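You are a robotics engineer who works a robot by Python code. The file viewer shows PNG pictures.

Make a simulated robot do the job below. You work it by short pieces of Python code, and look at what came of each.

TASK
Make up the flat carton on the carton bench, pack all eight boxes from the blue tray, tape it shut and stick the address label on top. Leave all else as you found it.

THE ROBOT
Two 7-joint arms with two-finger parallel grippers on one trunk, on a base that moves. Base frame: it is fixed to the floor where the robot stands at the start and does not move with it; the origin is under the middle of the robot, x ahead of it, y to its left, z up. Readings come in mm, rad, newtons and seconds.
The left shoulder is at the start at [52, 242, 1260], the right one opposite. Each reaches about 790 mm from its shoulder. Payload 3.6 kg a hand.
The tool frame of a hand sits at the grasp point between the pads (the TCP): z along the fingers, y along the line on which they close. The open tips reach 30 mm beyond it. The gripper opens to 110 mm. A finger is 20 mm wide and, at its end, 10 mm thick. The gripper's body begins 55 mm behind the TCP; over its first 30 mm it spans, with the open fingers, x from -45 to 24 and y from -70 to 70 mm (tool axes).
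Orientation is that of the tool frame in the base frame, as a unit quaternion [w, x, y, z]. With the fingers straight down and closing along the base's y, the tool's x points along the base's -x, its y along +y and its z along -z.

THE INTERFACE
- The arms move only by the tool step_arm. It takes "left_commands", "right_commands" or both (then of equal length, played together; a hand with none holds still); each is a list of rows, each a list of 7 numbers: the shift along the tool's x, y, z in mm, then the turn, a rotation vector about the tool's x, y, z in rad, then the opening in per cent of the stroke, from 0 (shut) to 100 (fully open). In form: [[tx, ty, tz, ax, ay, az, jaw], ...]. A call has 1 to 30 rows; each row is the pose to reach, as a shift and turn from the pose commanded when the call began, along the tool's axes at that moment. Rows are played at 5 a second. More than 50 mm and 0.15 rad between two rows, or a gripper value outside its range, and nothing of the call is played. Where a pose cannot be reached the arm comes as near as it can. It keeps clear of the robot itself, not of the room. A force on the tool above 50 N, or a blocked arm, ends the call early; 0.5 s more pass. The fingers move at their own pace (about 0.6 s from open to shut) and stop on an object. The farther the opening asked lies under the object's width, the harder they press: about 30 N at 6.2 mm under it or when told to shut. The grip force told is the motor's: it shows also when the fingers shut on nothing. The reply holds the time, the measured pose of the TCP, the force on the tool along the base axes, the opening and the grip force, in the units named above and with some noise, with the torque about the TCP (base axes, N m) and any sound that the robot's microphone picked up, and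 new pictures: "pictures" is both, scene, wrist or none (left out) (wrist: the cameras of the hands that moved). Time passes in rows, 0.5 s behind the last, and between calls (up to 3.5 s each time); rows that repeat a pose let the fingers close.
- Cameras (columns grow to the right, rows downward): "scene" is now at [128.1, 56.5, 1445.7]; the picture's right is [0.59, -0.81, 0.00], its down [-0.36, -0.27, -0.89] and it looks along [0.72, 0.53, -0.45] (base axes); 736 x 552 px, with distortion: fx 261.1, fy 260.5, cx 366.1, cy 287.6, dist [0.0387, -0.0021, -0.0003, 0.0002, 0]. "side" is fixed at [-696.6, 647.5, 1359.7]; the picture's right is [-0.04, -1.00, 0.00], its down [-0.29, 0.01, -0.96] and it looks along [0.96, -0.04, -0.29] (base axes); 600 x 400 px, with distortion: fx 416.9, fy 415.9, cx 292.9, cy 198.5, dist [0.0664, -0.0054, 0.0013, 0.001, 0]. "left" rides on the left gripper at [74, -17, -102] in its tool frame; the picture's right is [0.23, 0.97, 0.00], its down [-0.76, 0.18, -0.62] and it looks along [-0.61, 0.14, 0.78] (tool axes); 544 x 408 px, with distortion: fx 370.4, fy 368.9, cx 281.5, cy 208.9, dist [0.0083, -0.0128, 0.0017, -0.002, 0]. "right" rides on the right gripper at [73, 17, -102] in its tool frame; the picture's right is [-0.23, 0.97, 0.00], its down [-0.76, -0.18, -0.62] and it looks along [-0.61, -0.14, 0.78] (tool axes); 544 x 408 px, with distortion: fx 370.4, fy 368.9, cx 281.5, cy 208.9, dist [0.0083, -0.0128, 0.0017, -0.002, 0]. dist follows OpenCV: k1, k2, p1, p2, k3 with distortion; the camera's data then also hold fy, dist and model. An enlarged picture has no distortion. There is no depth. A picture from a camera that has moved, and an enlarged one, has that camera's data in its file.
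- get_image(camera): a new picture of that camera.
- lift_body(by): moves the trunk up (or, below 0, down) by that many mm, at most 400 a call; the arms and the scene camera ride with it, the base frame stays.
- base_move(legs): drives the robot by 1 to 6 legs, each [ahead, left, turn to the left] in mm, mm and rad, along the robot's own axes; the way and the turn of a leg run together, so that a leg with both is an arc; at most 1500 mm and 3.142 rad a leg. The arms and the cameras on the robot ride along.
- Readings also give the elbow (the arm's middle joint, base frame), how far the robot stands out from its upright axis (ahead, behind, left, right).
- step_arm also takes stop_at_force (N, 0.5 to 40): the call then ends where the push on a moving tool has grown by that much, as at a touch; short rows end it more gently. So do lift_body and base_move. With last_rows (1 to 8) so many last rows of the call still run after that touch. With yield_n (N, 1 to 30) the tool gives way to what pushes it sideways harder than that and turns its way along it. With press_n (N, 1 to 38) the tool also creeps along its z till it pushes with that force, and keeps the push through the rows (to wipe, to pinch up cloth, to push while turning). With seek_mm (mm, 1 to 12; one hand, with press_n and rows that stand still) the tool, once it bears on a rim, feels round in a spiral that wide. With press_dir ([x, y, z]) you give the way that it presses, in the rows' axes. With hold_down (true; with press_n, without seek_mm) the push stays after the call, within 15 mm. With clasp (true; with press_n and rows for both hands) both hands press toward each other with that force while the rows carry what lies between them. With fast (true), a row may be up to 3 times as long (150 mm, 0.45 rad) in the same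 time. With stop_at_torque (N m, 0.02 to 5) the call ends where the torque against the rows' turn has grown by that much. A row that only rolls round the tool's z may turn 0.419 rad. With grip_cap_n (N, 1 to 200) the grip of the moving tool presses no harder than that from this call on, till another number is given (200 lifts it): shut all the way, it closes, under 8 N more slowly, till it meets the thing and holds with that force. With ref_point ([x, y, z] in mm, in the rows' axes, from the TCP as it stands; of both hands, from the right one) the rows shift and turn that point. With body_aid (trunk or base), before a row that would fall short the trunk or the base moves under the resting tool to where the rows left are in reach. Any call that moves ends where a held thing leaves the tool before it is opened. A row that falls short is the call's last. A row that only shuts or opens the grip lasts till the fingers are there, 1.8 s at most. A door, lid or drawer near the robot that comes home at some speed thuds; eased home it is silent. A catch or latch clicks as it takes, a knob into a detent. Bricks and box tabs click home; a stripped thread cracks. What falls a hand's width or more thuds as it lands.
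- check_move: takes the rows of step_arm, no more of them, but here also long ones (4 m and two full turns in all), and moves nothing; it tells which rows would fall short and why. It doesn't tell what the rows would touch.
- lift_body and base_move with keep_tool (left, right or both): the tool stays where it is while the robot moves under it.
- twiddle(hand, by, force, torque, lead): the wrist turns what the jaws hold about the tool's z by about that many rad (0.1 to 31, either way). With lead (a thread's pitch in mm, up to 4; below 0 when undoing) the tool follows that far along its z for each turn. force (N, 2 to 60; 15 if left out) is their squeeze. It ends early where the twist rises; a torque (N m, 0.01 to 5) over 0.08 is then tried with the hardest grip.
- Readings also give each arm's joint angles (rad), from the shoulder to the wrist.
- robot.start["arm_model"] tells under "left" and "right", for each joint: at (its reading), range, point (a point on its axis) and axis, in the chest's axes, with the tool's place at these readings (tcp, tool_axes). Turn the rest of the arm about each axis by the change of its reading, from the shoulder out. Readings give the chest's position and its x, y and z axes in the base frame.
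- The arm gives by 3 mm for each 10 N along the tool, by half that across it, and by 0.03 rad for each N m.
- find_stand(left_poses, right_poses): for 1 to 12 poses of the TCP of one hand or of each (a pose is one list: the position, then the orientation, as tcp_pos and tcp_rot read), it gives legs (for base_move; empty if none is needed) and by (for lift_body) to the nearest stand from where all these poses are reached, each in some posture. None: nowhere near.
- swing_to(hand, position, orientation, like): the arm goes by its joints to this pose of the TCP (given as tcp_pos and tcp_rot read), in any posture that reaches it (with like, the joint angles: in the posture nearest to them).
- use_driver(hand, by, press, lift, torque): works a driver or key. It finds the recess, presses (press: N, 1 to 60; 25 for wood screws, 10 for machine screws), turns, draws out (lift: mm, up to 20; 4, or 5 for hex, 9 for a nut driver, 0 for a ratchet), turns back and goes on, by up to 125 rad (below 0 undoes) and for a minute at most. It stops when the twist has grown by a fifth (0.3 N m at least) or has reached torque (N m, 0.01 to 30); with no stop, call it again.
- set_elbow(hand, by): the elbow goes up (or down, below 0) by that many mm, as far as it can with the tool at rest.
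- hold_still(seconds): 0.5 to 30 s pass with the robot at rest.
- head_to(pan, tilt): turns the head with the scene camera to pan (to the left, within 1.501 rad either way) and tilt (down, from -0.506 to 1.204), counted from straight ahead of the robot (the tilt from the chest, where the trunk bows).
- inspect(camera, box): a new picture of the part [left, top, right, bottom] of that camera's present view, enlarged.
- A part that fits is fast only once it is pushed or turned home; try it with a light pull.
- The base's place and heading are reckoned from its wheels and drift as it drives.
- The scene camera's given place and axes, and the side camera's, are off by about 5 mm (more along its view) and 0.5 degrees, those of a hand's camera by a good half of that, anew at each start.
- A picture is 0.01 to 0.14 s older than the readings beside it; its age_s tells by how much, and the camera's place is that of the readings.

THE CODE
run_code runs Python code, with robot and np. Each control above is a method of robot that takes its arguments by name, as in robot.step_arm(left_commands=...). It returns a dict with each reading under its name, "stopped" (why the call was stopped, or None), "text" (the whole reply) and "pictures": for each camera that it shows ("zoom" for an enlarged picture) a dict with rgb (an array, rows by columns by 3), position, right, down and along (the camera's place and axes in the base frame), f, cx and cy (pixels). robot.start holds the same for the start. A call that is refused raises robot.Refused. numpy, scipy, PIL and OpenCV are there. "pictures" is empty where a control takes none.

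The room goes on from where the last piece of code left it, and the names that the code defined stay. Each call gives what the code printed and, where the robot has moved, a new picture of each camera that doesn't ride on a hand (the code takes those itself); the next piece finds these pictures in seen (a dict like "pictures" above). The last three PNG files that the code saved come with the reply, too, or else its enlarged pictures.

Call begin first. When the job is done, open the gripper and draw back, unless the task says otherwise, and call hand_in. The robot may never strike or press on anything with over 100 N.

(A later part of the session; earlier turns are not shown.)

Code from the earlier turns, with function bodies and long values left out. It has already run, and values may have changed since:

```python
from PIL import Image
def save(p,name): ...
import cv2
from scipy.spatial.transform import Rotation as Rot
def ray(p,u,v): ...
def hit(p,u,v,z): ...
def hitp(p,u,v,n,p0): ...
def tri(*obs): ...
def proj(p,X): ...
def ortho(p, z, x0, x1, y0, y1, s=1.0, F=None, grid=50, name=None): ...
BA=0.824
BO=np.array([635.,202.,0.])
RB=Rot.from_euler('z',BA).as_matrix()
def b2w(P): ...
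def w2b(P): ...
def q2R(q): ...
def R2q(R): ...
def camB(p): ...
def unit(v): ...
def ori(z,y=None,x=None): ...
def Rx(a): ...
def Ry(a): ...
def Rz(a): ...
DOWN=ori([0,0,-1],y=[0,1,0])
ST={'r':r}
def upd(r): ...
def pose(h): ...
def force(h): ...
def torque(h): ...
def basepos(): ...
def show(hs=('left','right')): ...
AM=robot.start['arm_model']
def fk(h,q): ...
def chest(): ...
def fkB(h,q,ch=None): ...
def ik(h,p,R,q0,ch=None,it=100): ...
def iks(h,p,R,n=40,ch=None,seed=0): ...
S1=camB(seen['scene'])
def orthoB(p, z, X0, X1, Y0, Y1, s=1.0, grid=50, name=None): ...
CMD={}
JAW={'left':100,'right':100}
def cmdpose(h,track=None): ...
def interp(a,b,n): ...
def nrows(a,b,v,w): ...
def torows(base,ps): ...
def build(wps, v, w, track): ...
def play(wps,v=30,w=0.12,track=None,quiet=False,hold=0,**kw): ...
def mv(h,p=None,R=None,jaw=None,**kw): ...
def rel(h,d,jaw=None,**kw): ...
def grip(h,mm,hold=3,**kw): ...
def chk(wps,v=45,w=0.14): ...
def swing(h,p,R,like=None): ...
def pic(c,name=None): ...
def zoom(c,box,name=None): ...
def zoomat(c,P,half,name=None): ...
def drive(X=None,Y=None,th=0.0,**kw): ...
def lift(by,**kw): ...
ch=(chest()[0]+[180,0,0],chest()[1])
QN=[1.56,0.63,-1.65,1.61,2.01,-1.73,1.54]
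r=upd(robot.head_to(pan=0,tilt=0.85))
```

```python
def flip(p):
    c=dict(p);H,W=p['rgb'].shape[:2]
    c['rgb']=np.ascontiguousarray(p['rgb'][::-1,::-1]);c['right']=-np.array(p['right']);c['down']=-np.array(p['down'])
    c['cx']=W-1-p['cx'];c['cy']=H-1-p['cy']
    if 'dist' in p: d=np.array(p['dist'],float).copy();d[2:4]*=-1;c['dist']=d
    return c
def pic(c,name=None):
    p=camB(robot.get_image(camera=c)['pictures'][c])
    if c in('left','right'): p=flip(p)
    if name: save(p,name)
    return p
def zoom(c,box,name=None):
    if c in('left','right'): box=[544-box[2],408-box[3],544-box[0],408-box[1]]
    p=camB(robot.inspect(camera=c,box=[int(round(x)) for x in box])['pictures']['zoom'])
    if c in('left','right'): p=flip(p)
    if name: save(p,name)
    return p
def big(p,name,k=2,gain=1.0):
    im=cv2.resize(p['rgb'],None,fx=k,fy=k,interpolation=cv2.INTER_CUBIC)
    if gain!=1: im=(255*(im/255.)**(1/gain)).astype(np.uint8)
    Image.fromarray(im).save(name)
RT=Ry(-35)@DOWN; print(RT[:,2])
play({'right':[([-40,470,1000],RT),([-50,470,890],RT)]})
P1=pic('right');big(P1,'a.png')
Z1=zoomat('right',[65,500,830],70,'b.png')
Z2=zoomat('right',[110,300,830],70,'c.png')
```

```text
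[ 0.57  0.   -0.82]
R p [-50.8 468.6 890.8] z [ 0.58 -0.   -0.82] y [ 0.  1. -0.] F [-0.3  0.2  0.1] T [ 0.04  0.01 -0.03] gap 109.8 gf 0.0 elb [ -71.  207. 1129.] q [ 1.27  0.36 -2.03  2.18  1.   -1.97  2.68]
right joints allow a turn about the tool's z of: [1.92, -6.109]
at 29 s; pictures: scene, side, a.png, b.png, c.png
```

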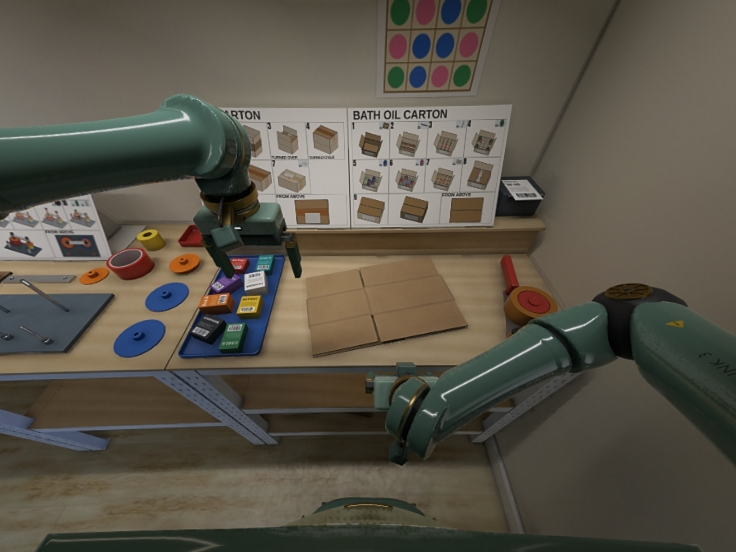

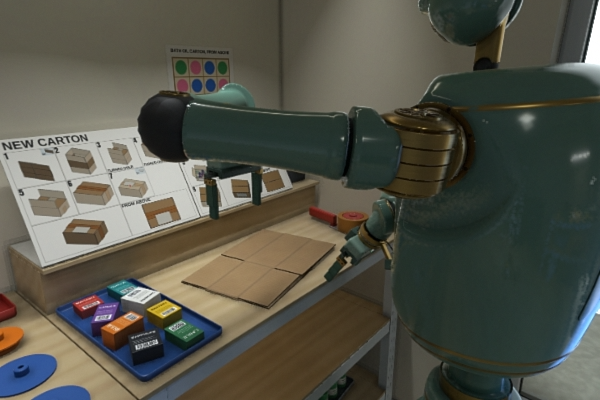

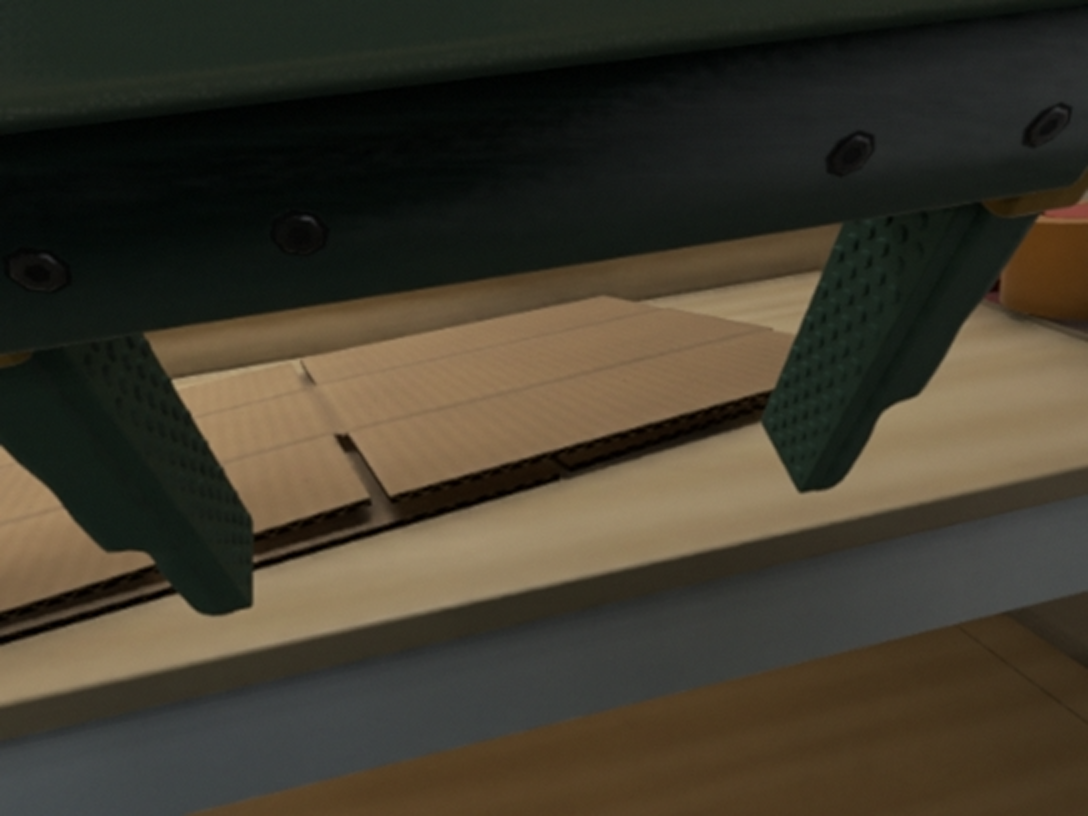

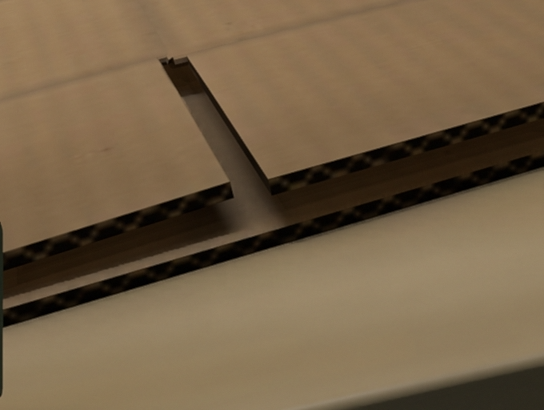

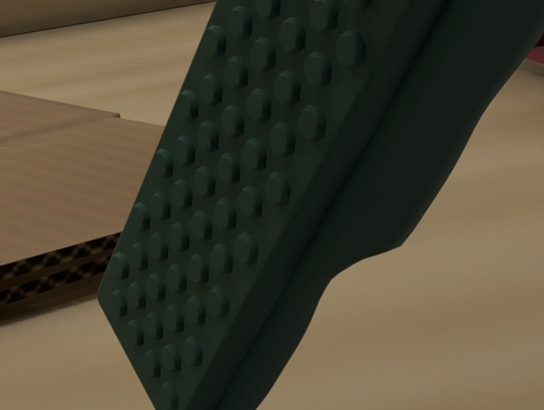

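```python
play({'right':[([-30,400,960],RT),([40,300,920],DOWN,0),([40,300,875],DOWN,0)]},quiet=True)
mv('right',[40,300,845],v=3,stop_at_force=3)
r=upd(robot.hold_still(seconds=0.5));show(('right',))
mv('right',[40,300,930],jaw=100,quiet=True)
mv('right',[60,470,1130],DOWN)
C1=pic('right');big(C1,'a.png')
mv('right',[60,200,1050],Rz(-10)@DOWN)
G1=pic('right');big(G1,'b.png')
```

```text
STOPPED: stopped in row 10 (right hand): the force on the tool changed by as much as was asked; the commanded pose now lies on the row's line, as far along as the tool got
R p [ 41.8 300.  850.1] z [-0. -0. -1.] y [-0.  1. -0.] F [ 0.1 -0.2  0.9] T [ 0.01  0.01 -0.05] gap 0.0 gf 22.6 elb [-113.  101. 1182.] q [ 1.39  0.75 -1.91  1.68  1.64 -1.28  1.38]
right joints allow a turn about the tool's z of: [1.571, -4.363] | stopped in row 10 (right hand): the force on the tool changed by as much as was asked; the commanded pose now lies on the row's line, as far along as the tool got
R p [ 41.8 300.  850.1] z [-0. -0. -1.] y [-0.  1. -0.] F [-1.5 -1.3  1.2] T [0.03 0.04 0.  ] gap 0.0 gf 22.1 elb [-113.  101. 1182.] q [ 1.39  0.75 -1.91  1.68  1.64 -1.28  1.38]
R p [  60.6  468.3 1128. ] z [ 0. -0. -1.] y [-0.  1. -0.] F [-0.5  0.2  0.3] T [ 0.04  0.01 -0.04] gap 110.1 gf 0.1 elb [ -57.  206. 1344.] q [ 1.98  0.37 -1.78  1.68  2.39 -1.74  1.78]
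right joints allow a turn about the tool's z of: [1.745, -5.411]
R p [  59.3  202.6 1050.2] z [-0.  0. -1.] y [ 0.17  0.99 -0.  ] F [0.  0.4 0.2] T [0.02 0.03 0.03] gap 110.1 gf 0.0 elb [-173.   35. 1282.] q [ 1.84  1.06 -1.85  1.82  2.15 -1.71  1.42]
right joints allow a turn about the tool's z of: [1.745, -5.061]
at 41 s; pictures: scene, side, a.png, b.png
```

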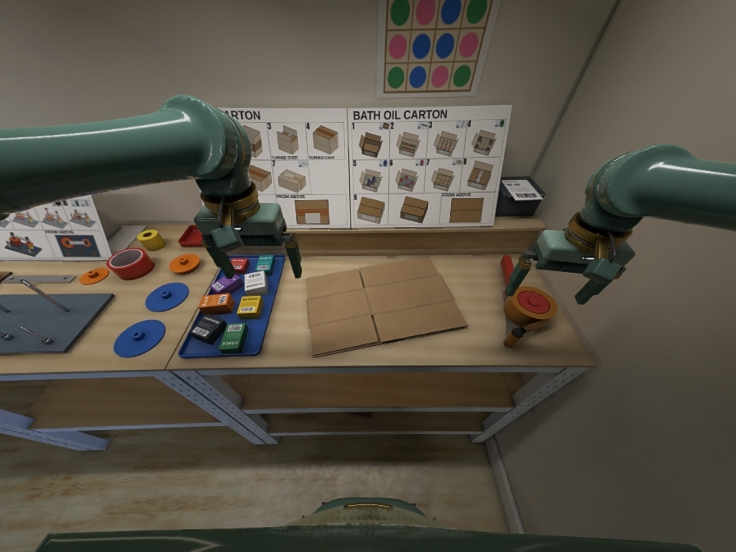

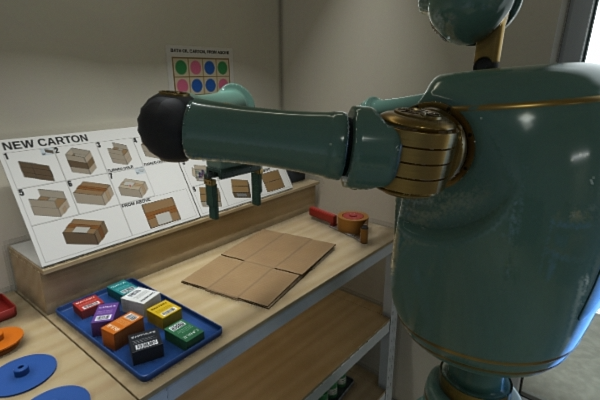

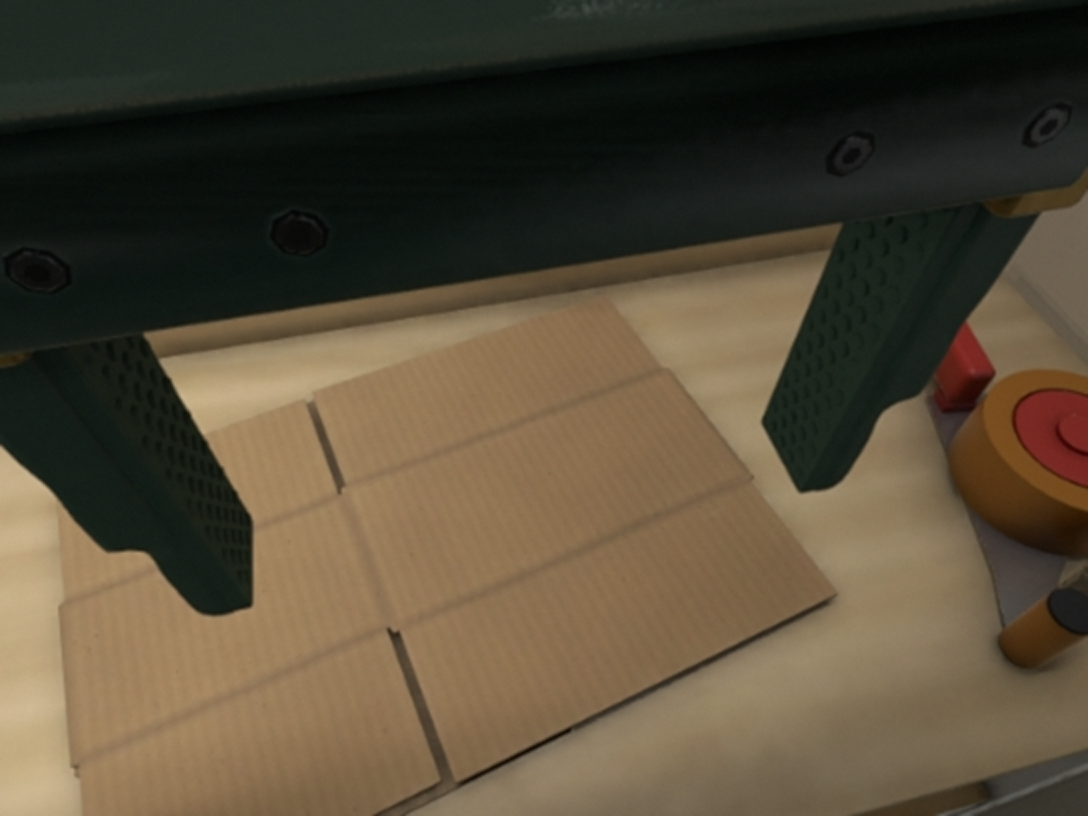

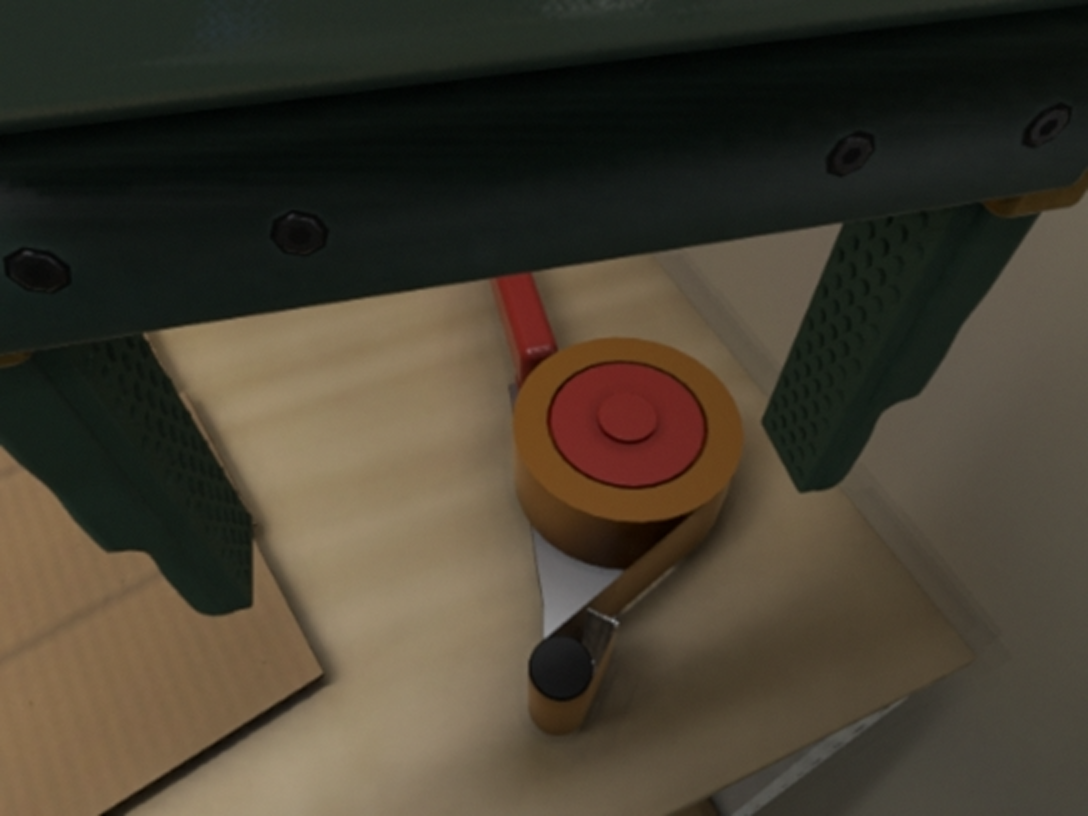

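```python
ZT=820.
Z1=zoomat('right',[80,140,860],60,'a.png')
drive(-400,630)
mv('right',[130,170,1000],Ry(20)@DOWN)
G2=pic('right');big(G2,'b.png')
Z2=zoomat('right',[80,140,860],70,'c.png')
```

```text
base [-395.63  628.8    -0.01] None
R p [128.  171.2 999.8] z [-0.34 -0.   -0.94] y [-0.  1.  0.] F [-0.3  0.4  0.5] T [ 0.03 -0.02  0.  ] gap 110.1 gf 0.1 elb [ -89.  214. 1233.] q [ 1.6   0.67 -1.82  0.63  2.48 -2.12  0.66]
right joints allow a turn about the tool's z of: [2.443, -3.84]
at 44 s; pictures: scene, side, a.png, b.png, c.png
```

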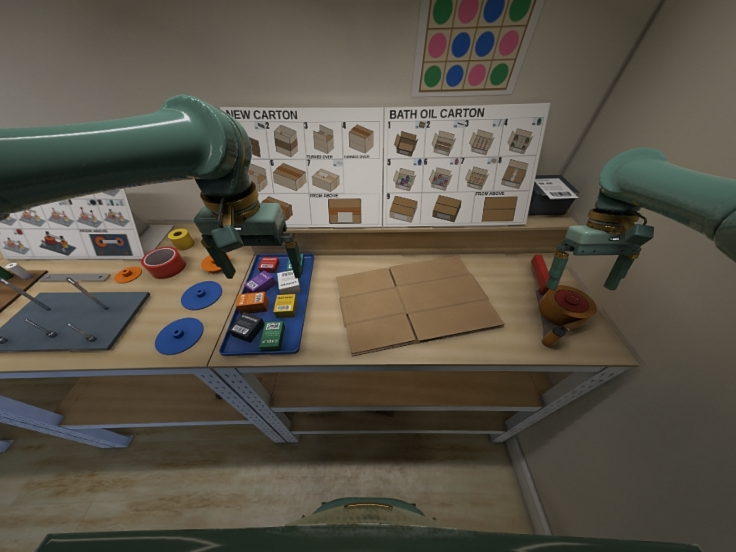

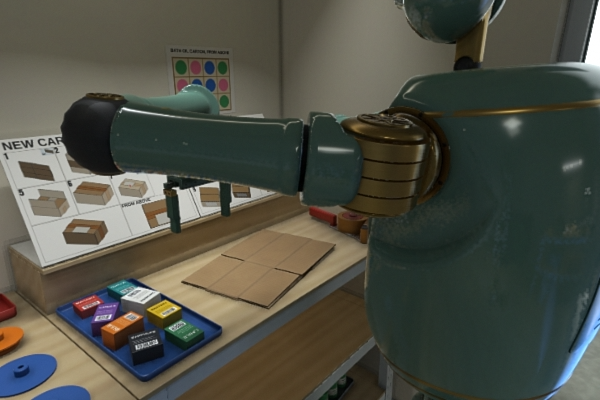

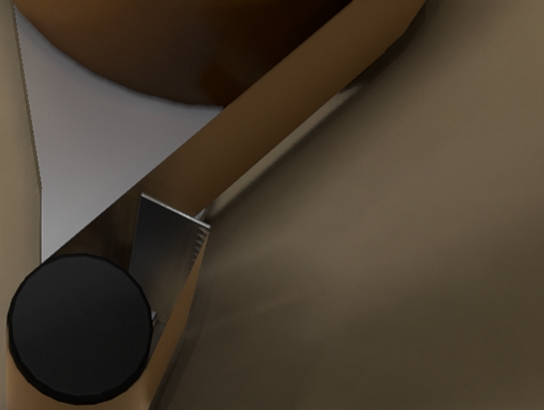

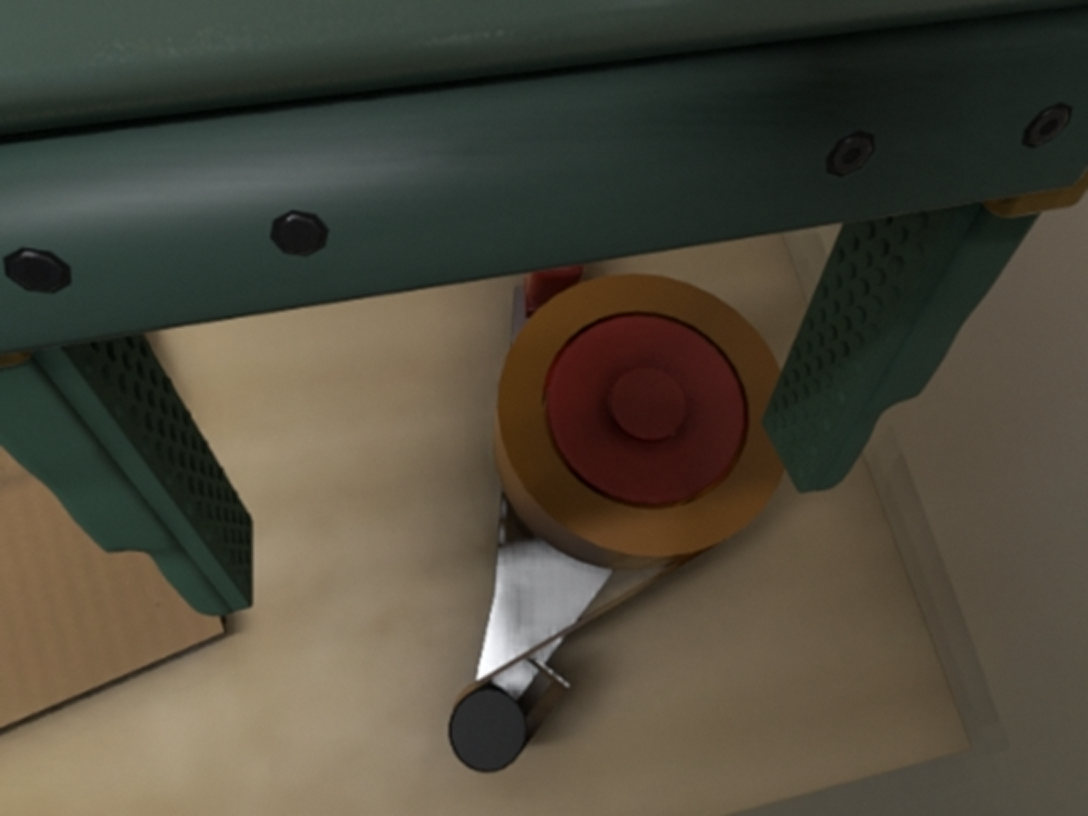

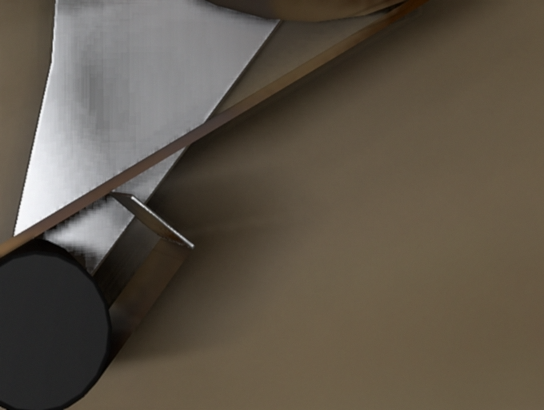

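```python
for n,a,b in [('roller top',(561,667),(488,728)),('hub knob',(627,416),(648,403)),('blade tip',(619,622),(570,686))]:
    print(n,tri((G1,(a[0]-.5)/2,(a[1]-.5)/2),(G2,(b[0]-.5)/2,(b[1]-.5)/2)))
mv('right',[170,170,1060],Ry(8)@DOWN)
G3=pic('right');big(G3,'a.png')
orthoB(G2,874,40,280,0,240,3.5,grid=20,name='b.png')
for n,uv in dict(fr=(836,595),fm1=(456,782),fm2=(440,781),s1=(393,631),s2=(341,491),bm=(311,398),br=(602,293),r1=(752,478),r2=(667,369),l1=(72,767),l2=(59,606)).items():
    print(n,hit(C1,(uv[0]-.5)/2,(uv[1]-.5)/2,832 if n[0] in 's' or 'm' in n else 827))
```

```text
roller top (array([ 71.18, 183.51, 871.72]), [0.7, 0.7])
hub knob (array([163.74, 106.9 , 876.2 ]), [0.6, 0.6])
blade tip (array([ 77.68, 155.8 , 873.46]), [0.8, 0.8])
R p [ 170.9  169.4 1058.9] z [-0.13  0.   -0.99] y [0. 1. 0.] F [-0.7 -0.1 -0.3] T [ 0.01 -0.03  0.03] gap 110.1 gf 0.0 elb [ -89.  212. 1266.] q [ 1.7   0.69 -1.76  0.66  2.38 -2.    0.62]
right joints allow a turn about the tool's z of: [2.618, -3.665]
fr [118.6  269.93 827.  ]
fm1 [ 70.14 499.26 832.  ]
fm2 [ 72.32 506.79 832.  ]
s1 [152.4  520.09 832.  ]
s2 [249.55 541.1  832.  ]
bm [329.6  555.52 832.  ]
br [390.03 327.75 827.  ]
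r1 [203.45 283.95 827.  ]
r2 [303.53 305.15 827.  ]
l1 [120.49 685.54 827.  ]
l2 [211.56 704.61 827.  ]
at 45 s; pictures: scene, side, a.png, b.png
```

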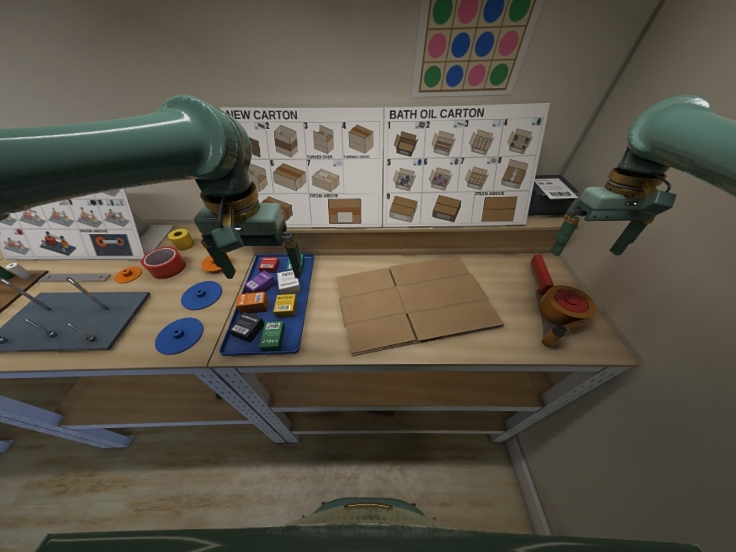

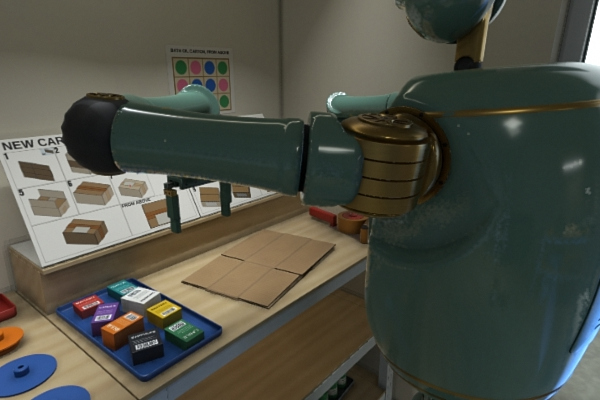

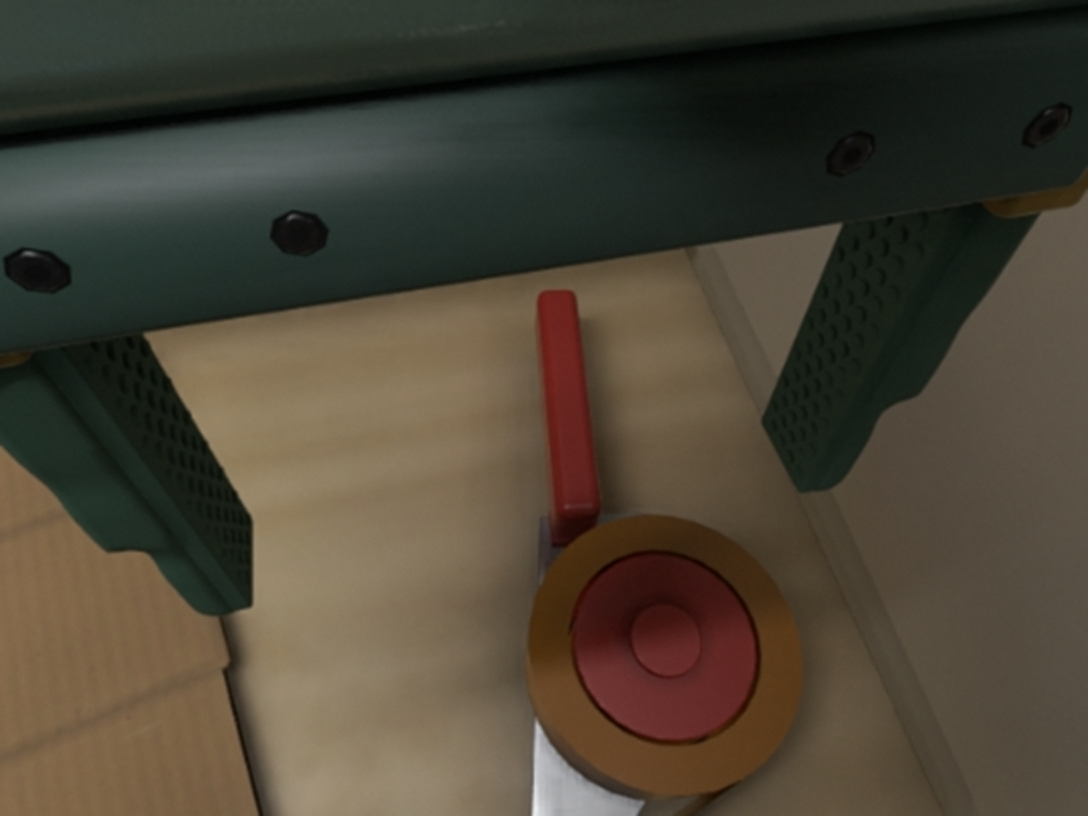

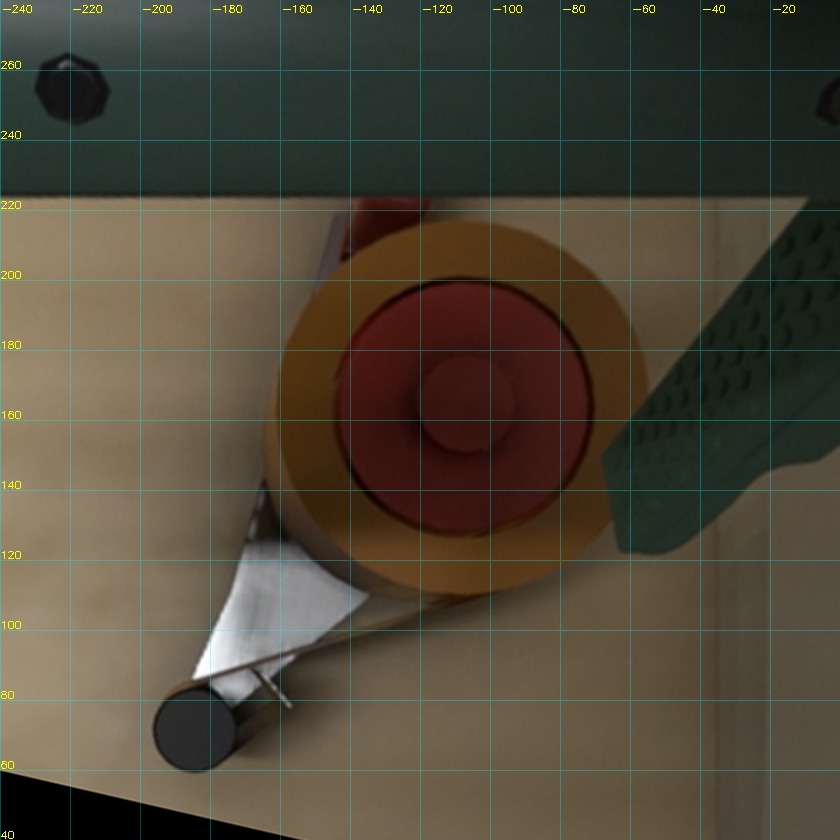

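```python
def t2(*obs): return tri(*[(p,(u-.5)/2,(v-.5)/2) for p,u,v in obs])
print('handle near top',t2((G1,540,350),(G3,578,509)))
print('hub',t2((G1,627,416),(G3,665,638),(G2,648,403)))
orthoB(G3,862,100,400,20,220,2.8,grid=20,name='a.png')
mv('right',[50,330,1080],DOWN,quiet=True)
mv('left',[150,880,1090],Ry(10)@DOWN)
B1=pic('left');big(B1,'b.png')
mv('left',[60,890,1060],DOWN)
B2=pic('left');big(B2,'c.png')
```

```text
handle near top (array([225.12, 125.59, 867.78]), [1.9, 1.9])
hub (array([162.6 , 108.92, 878.89]), [1.6, 1.9, 0.7])
L p [ 148.8  880.1 1089.2] z [-0.18  0.   -0.98] y [0. 1. 0.] F [ 0.2  0.3 -0.5] T [-0.01 -0.01  0.01] gap 110.0 gf 0.1 elb [ -69. 1024. 1280.] q [ 1.73  0.6  -1.65  1.21  2.46 -2.1   1.34]
left joints allow a turn about the tool's z of: [4.887, -2.094]
L p [  60.5  889.1 1061.1] z [ 0.  0. -1.] y [-0.  1.  0.] F [ 0.1 -0.4  0.4] T [ 0.01  0.01 -0.01] gap 110.0 gf 0.0 elb [-132. 1103. 1267.] q [ 1.68  0.94 -1.63  1.87  2.15 -1.84  1.52]
left joints allow a turn about the tool's z of: [5.061, -1.571]
at 49 s; pictures: scene, side, a.png, b.png, c.png
```

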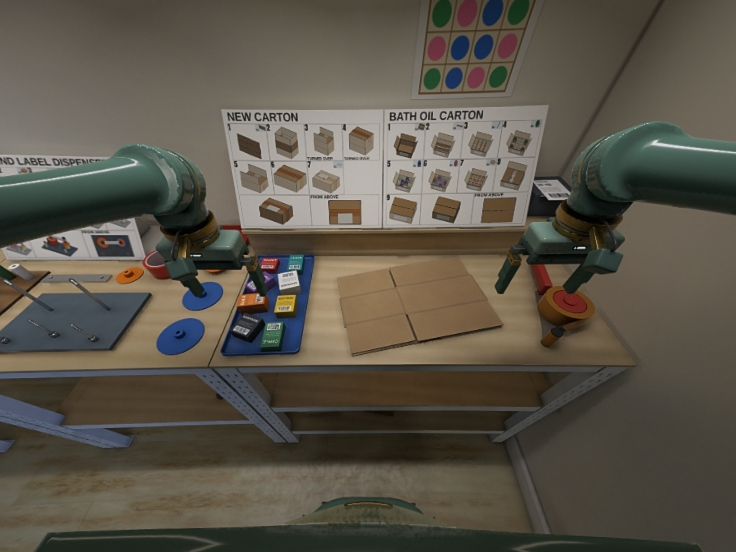

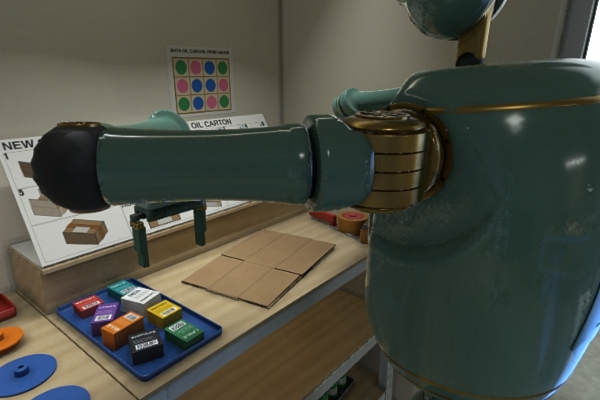

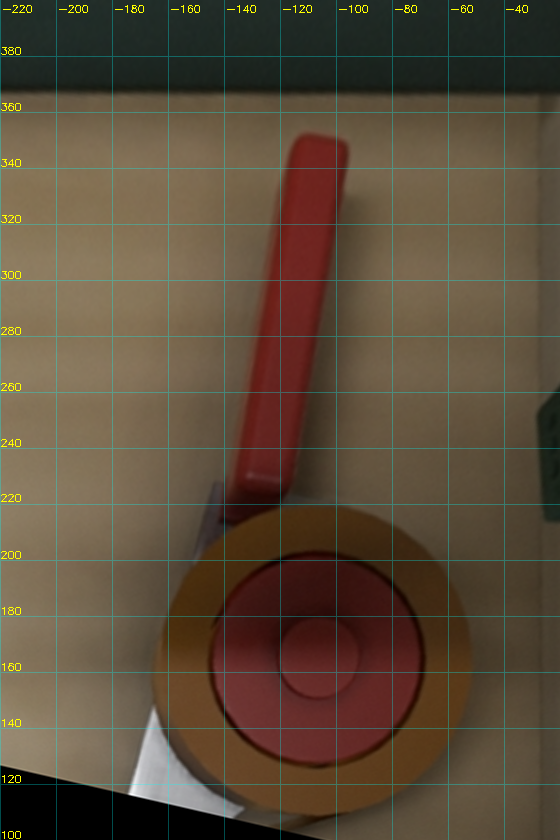

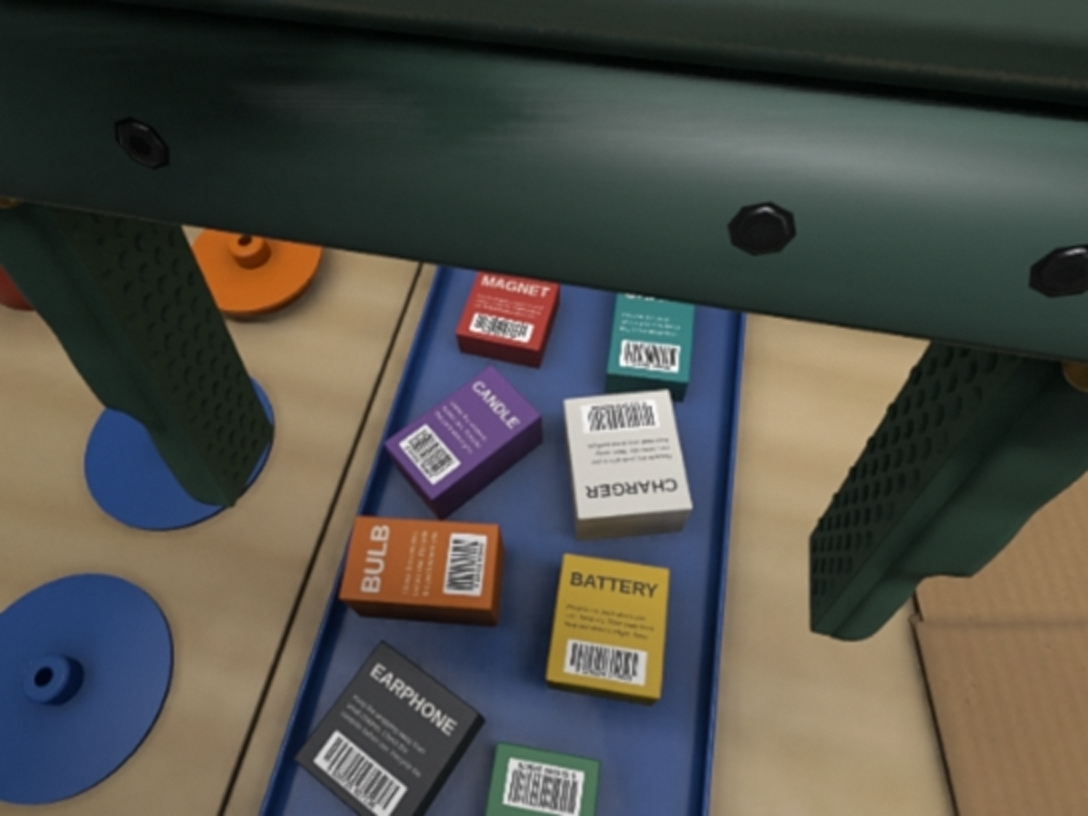

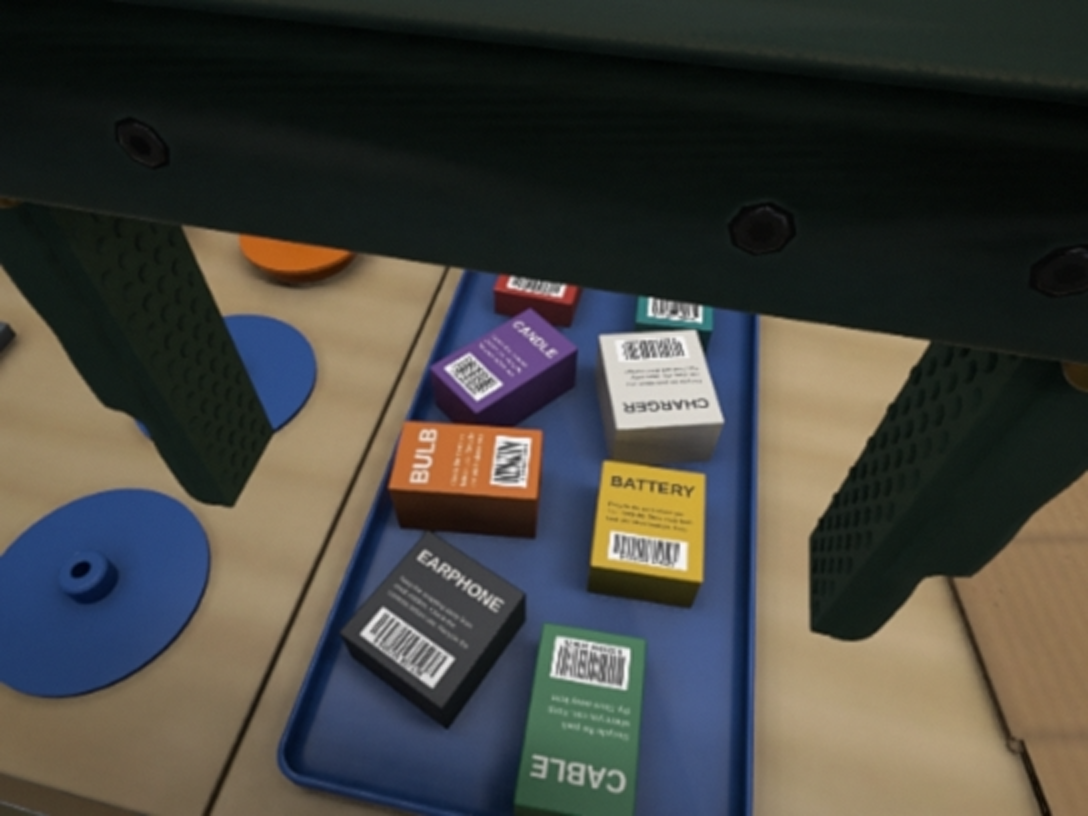

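```python
GUN0=dict(roller=np.array([71.2,183.5]),hub=np.array([163,108]),h0=np.array([224,126]),h1=np.array([349,106]))
e1=Rz(12)@np.array([1.,0,0]);e2=Rz(12)@np.array([0,1.,0]);EZ=np.array([0,0,1.])
A0=np.array([166,695,ZT]);C0=np.array([253.5,294.5,ZT])
RL=Rz(-78)@DOWN; RR=Rz(12)@Rx(8)@DOWN
def tcp_for(P,R,off): return np.array(P,float)-R@np.array(off,float)
oL=[-10,0,30];oR=[0,-55,30]
play({'left':[([120,760,1020],Rz(-40)@DOWN,0),(tcp_for(A0+25*e2+60*EZ,RL,oL),RL,0)],
      'right':[([200,360,1020],RR,100),(tcp_for(C0-25*e2+60*EZ,RR,oR),RR,100)]})
PL=pic('left');PR=pic('right')
def mark(p,pts,name,k=2,lines=None):
    im=cv2.resize(p['rgb'],None,fx=k,fy=k,interpolation=cv2.INTER_CUBIC)
    if pts is not None:
        for u,v in proj(p,pts): cv2.circle(im,(int(round(u*k+(k-1)/2)),int(round(v*k+(k-1)/2))),3,(0,255,0),-1)
    for L in (lines or []):
        L=np.array(L,float);P=np.concatenate([np.linspace(a,b,8) for a,b in zip(L[:-1],L[1:])])
        cv2.polylines(im,[np.clip(np.round(proj(p,P)*k+(k-1)/2),-5000,5000).astype(np.int32)],False,(0,255,0),1)
    Image.fromarray(im).save(name)
mark(PL,[A0+6*EZ+e1*t for t in(-47,0,47)],'a.png');mark(PR,[C0+6*EZ+e1*t for t in(-50,0,50)],'b.png')
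```

```text
L p [150.4 736.1 927.5] z [-0.01  0.   -1.  ] y [ 0.95  0.31 -0.  ] F [-0.8 -0.3 -0.3] T [ 0.01 -0.    0.  ] gap 0.4 gf 21.8 elb [ -56.  934. 1164.] q [ 1.32  0.3  -1.47  1.16  1.82 -1.74  0.15]
R p [231.7 333.8 955.6] z [-0.03  0.13 -0.99] y [-0.21  0.97  0.14] F [-0.7  0.2  0. ] T [0.01 0.04 0.  ] gap 110.1 gf 0.1 elb [ -47.  340. 1202.] q [ 1.46  0.24 -1.57  0.24  2.21 -1.68  0.26]
right hand out of reach, approached as far as the arm can: row 11 (row 11: the arm is stretched; short by 21.0 mm and 0.0 rad) | left joints allow a turn about the tool's z of: [3.142, -2.967] | right joints allow a turn about the tool's z of: [2.793, -3.316]
at 52 s; pictures: scene, side, a.png, b.png
```

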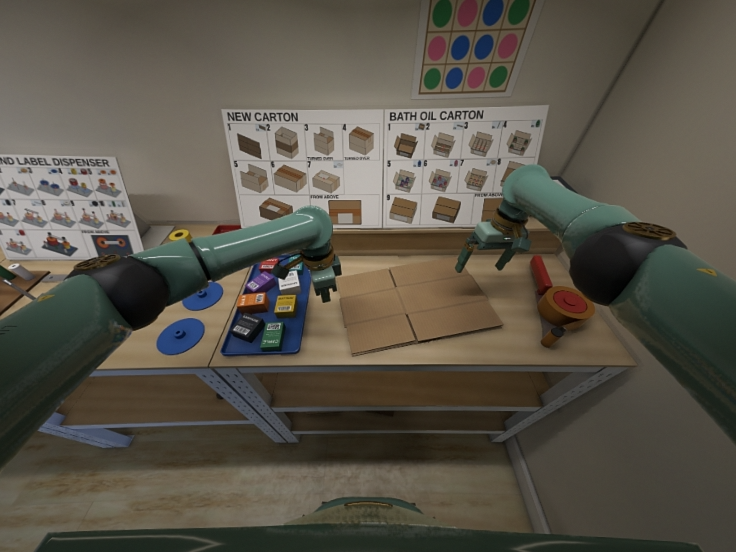

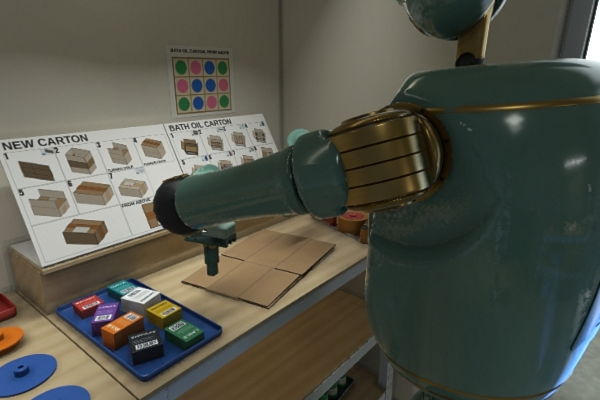

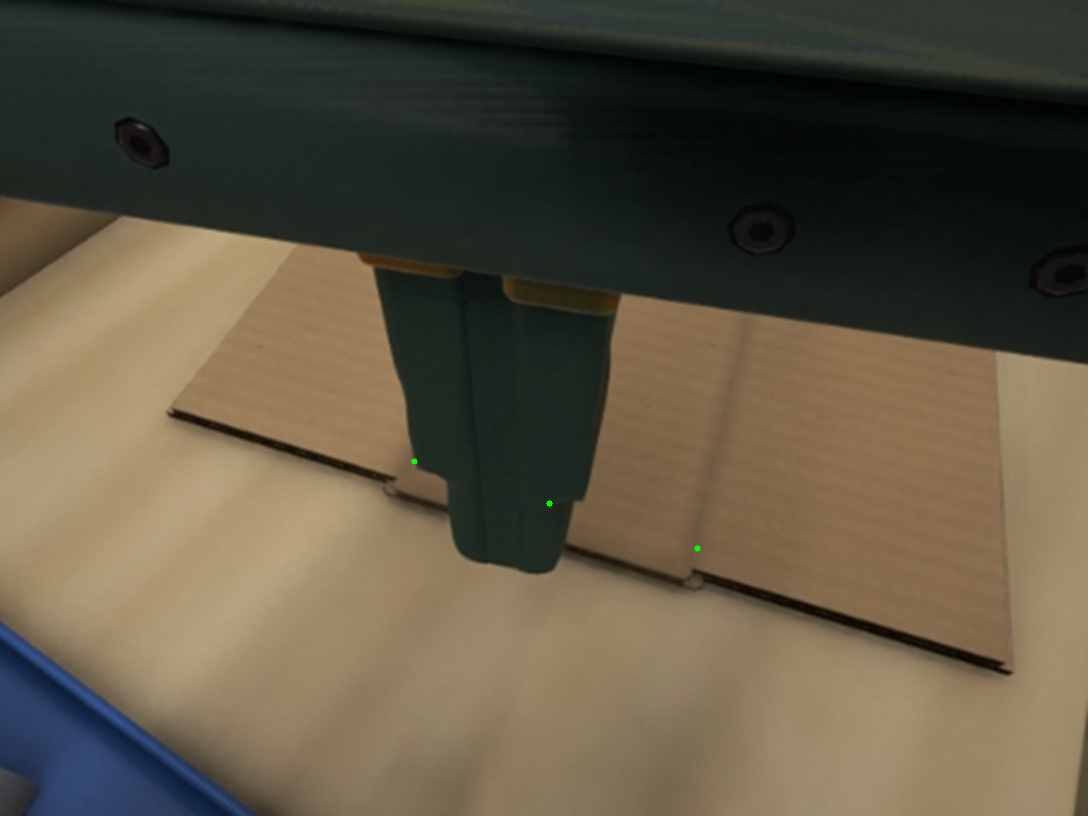

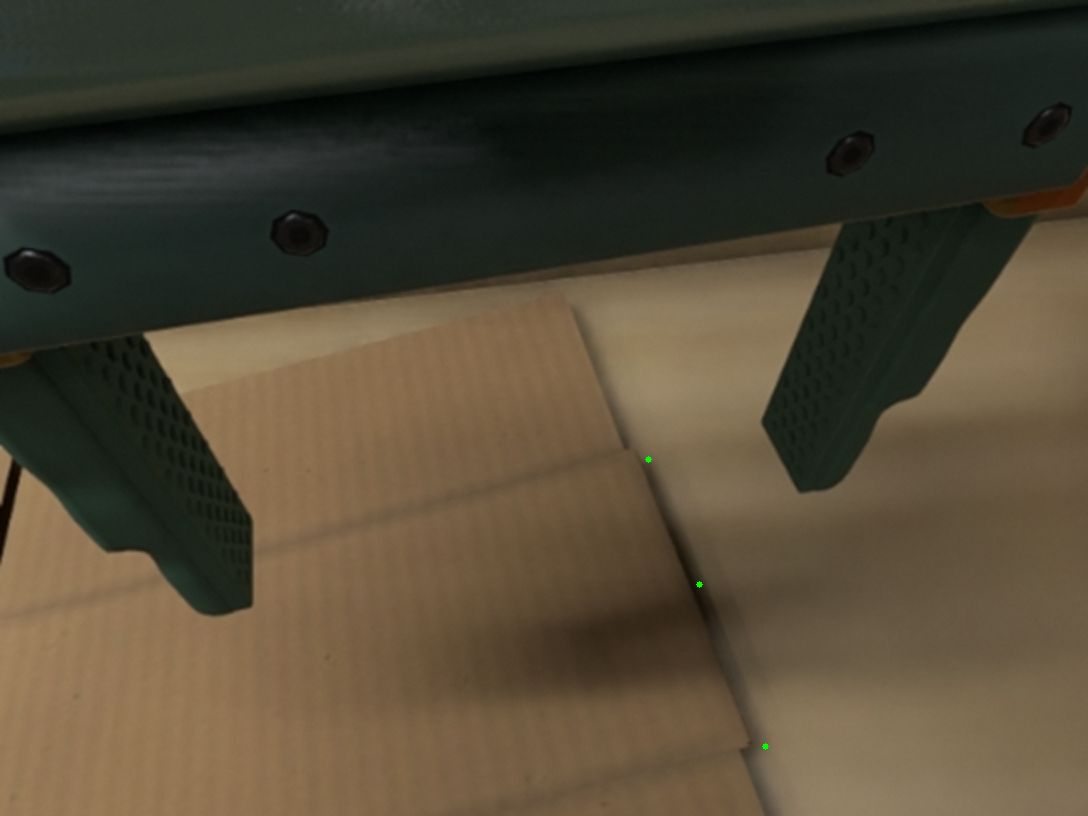

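```python
A0=(hit(PL,390/2,487/2,824)+hit(PL,697/2,584/2,824))/2;C0=(hit(PR,635/2,449/2,826)+hit(PR,751/2,746/2,826))/2
A0[2]=C0[2]=ZT;print(A0,C0,np.linalg.norm(A0-C0),np.degrees(np.arctan2(*(A0-C0)[:2])))
lift(-130,keep_tool='both');show()
drive(-370,580,keep_tool='both');show();print(ST['r']['stands out'],ST['r']['chest axes'])
```

```text
[164.27 705.57 820.  ] [255.86 298.25 820.  ] 417.4909488793879 -12.673281402507783
chest [-326.16  630.01 1136.1 ] None
L p [150.7 735.9 927.7] z [-0. -0. -1.] y [ 0.95  0.31 -0.  ] F [0.4 0.1 0.3] T [ 0.    0.01 -0.01] gap 0.4 gf 21.6 elb [  -9.  978. 1101.] q [ 1.66  0.44 -1.45  1.52  2.13 -2.01  0.49]
R p [232.  333.5 955.8] z [-0.03  0.13 -0.99] y [-0.21  0.97  0.14] F [-0.4  0.1  0.2] T [-0.03  0.   -0.02] gap 110.1 gf 0.2 elb [ -43.  225. 1143.] q [ 1.82  0.63 -1.63  1.02  2.35 -1.87  0.77]
base [-374.64  585.81   -0.01] None
L p [151.9 735.  928.1] z [-0. -0. -1.] y [ 0.95  0.31 -0.  ] F [-0.4  0.7  0.1] T [-0.   -0.01  0.02] gap 0.4 gf 21.0 elb [  -6.  978. 1106.] q [ 1.65  0.61 -1.45  1.7   2.14 -2.    0.5 ]
R p [233.5 332.5 955.9] z [-0.03  0.13 -0.99] y [-0.21  0.97  0.14] F [ 0.   0.  -0.6] T [0.02 0.02 0.  ] gap 110.1 gf 0.0 elb [ -18.  171. 1149.] q [ 1.83  0.65 -1.65  1.24  2.33 -1.81  0.94]
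[669.0, 287.0, 465.0, 474.0] [[0.6725, 0.7133, -0.1976], [-0.7276, 0.686, 0.0002], [0.1357, 0.1436, 0.9803]]
at 57 s; pictures: scene, side
```

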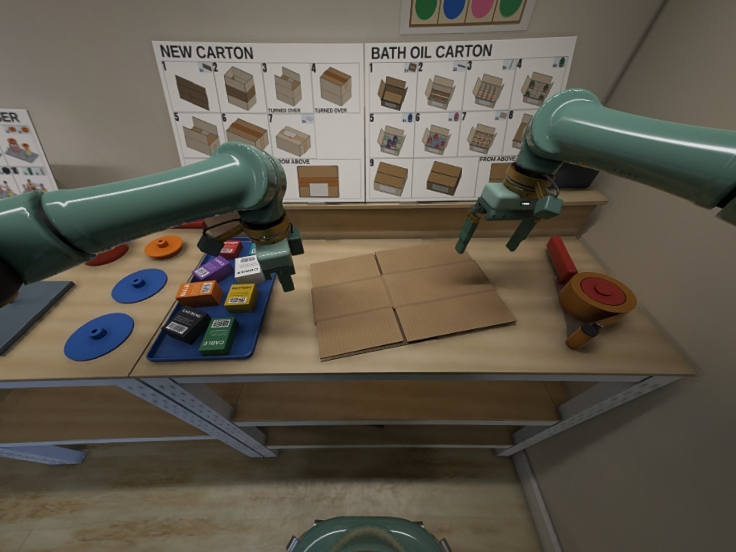

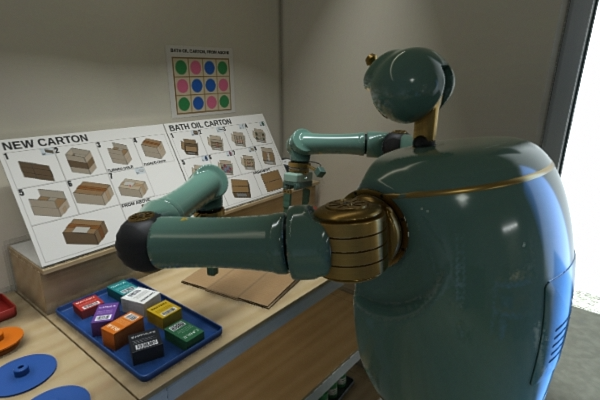

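```python
def still(t=0.6,hs=('left','right')):
    upd(robot.hold_still(seconds=t));show(hs)
def tip(h,off):
    p,R=pose(h);return p+R@np.array(off,float)
play({'left':[(tcp_for(A0+18*e2+12*EZ,RL,oL),RL,0)],'right':[(tcp_for(C0-18*e2+14*EZ,RR,oR),RR,100)]},quiet=True)
rel('left',[0,0,-20],v=2,stop_at_force=3,quiet=True);zl=tip('left',oL);print(zl)
rel('right',[0,0,-20],v=2,stop_at_force=3,quiet=True);zr=tip('right',oR);print(zr)
play({'left':[(tcp_for(A0+3*e2+(zl[2]-ZT+1.0)*EZ,RL,oL),RL,0)],'right':[(tcp_for(C0-5*e2+(zr[2]-ZT+1.0)*EZ,RR,oR),RR,100)]},v=4,quiet=True)
still()
print(tip('left',oL),tip('right',oR))
PL=pic('left');PR=pic('right');big(PL,'a.png');big(PR,'b.png')
```

```text
STOPPED: stopped in row 8 (left hand): the force on the tool changed by as much as was asked; the commanded pose now lies on the row's line, as far along as the tool got
L p [158.4 733.  850.3] z [-0. -0. -1.] y [ 0.98  0.21 -0.  ] F [ 0.2 -0.4 -0.1] T [-0.   -0.03  0.02] gap 0.4 gf 21.5 elb [ -11.  966. 1054.] q [ 1.47  0.58 -1.44  1.62  1.92 -1.89  0.28]
left joints allow a turn about the tool's z of: [3.665, -2.793] | stopped in row 8 (left hand): the force on the tool changed by as much as was asked; the commanded pose now lies on the row's line, as far along as the tool got
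[160.4  723.22 820.29]
STOPPED: stopped in row 8 (right hand): the force on the tool changed by as much as was asked; the commanded pose now lies on the row's line, as far along as the tool got
R p [246.9 329.5 858.3] z [-0.03  0.13 -0.99] y [-0.21  0.97  0.14] F [0.9 0.1 0.8] T [-0.05 -0.06 -0.01] gap 110.1 gf 0.1 elb [ -10.  191. 1094.] q [ 1.64  0.58 -1.62  1.09  2.15 -1.64  0.77]
right joints allow a turn about the tool's z of: [2.618, -3.84] | stopped in row 8 (right hand): the force on the tool changed by as much as was asked; the commanded pose now lies on the row's line, as far along as the tool got
[257.54 280.25 821.07]
L p [162.3 719.4 851.9] z [-0. -0. -1.] y [ 0.98  0.21 -0.  ] F [ 0.3 -0.2  0.2] T [-0.01  0.02 -0.01] gap 0.4 gf 22.0 elb [  -4.  954. 1052.] q [ 1.48  0.53 -1.44  1.59  1.93 -1.89  0.3 ]
R p [246.5 342.5 859.5] z [-0.03  0.13 -0.99] y [-0.21  0.97  0.14] F [ 0.5 -0.9  0.7] T [-0.04  0.01  0.01] gap 110.1 gf 0.1 elb [ -10.  198. 1092.] q [ 1.64  0.56 -1.62  1.11  2.15 -1.64  0.8 ]
[164.26 709.63 821.89] [257.12 293.21 822.27]
at 65 s; pictures: scene, side, a.png, b.png
```

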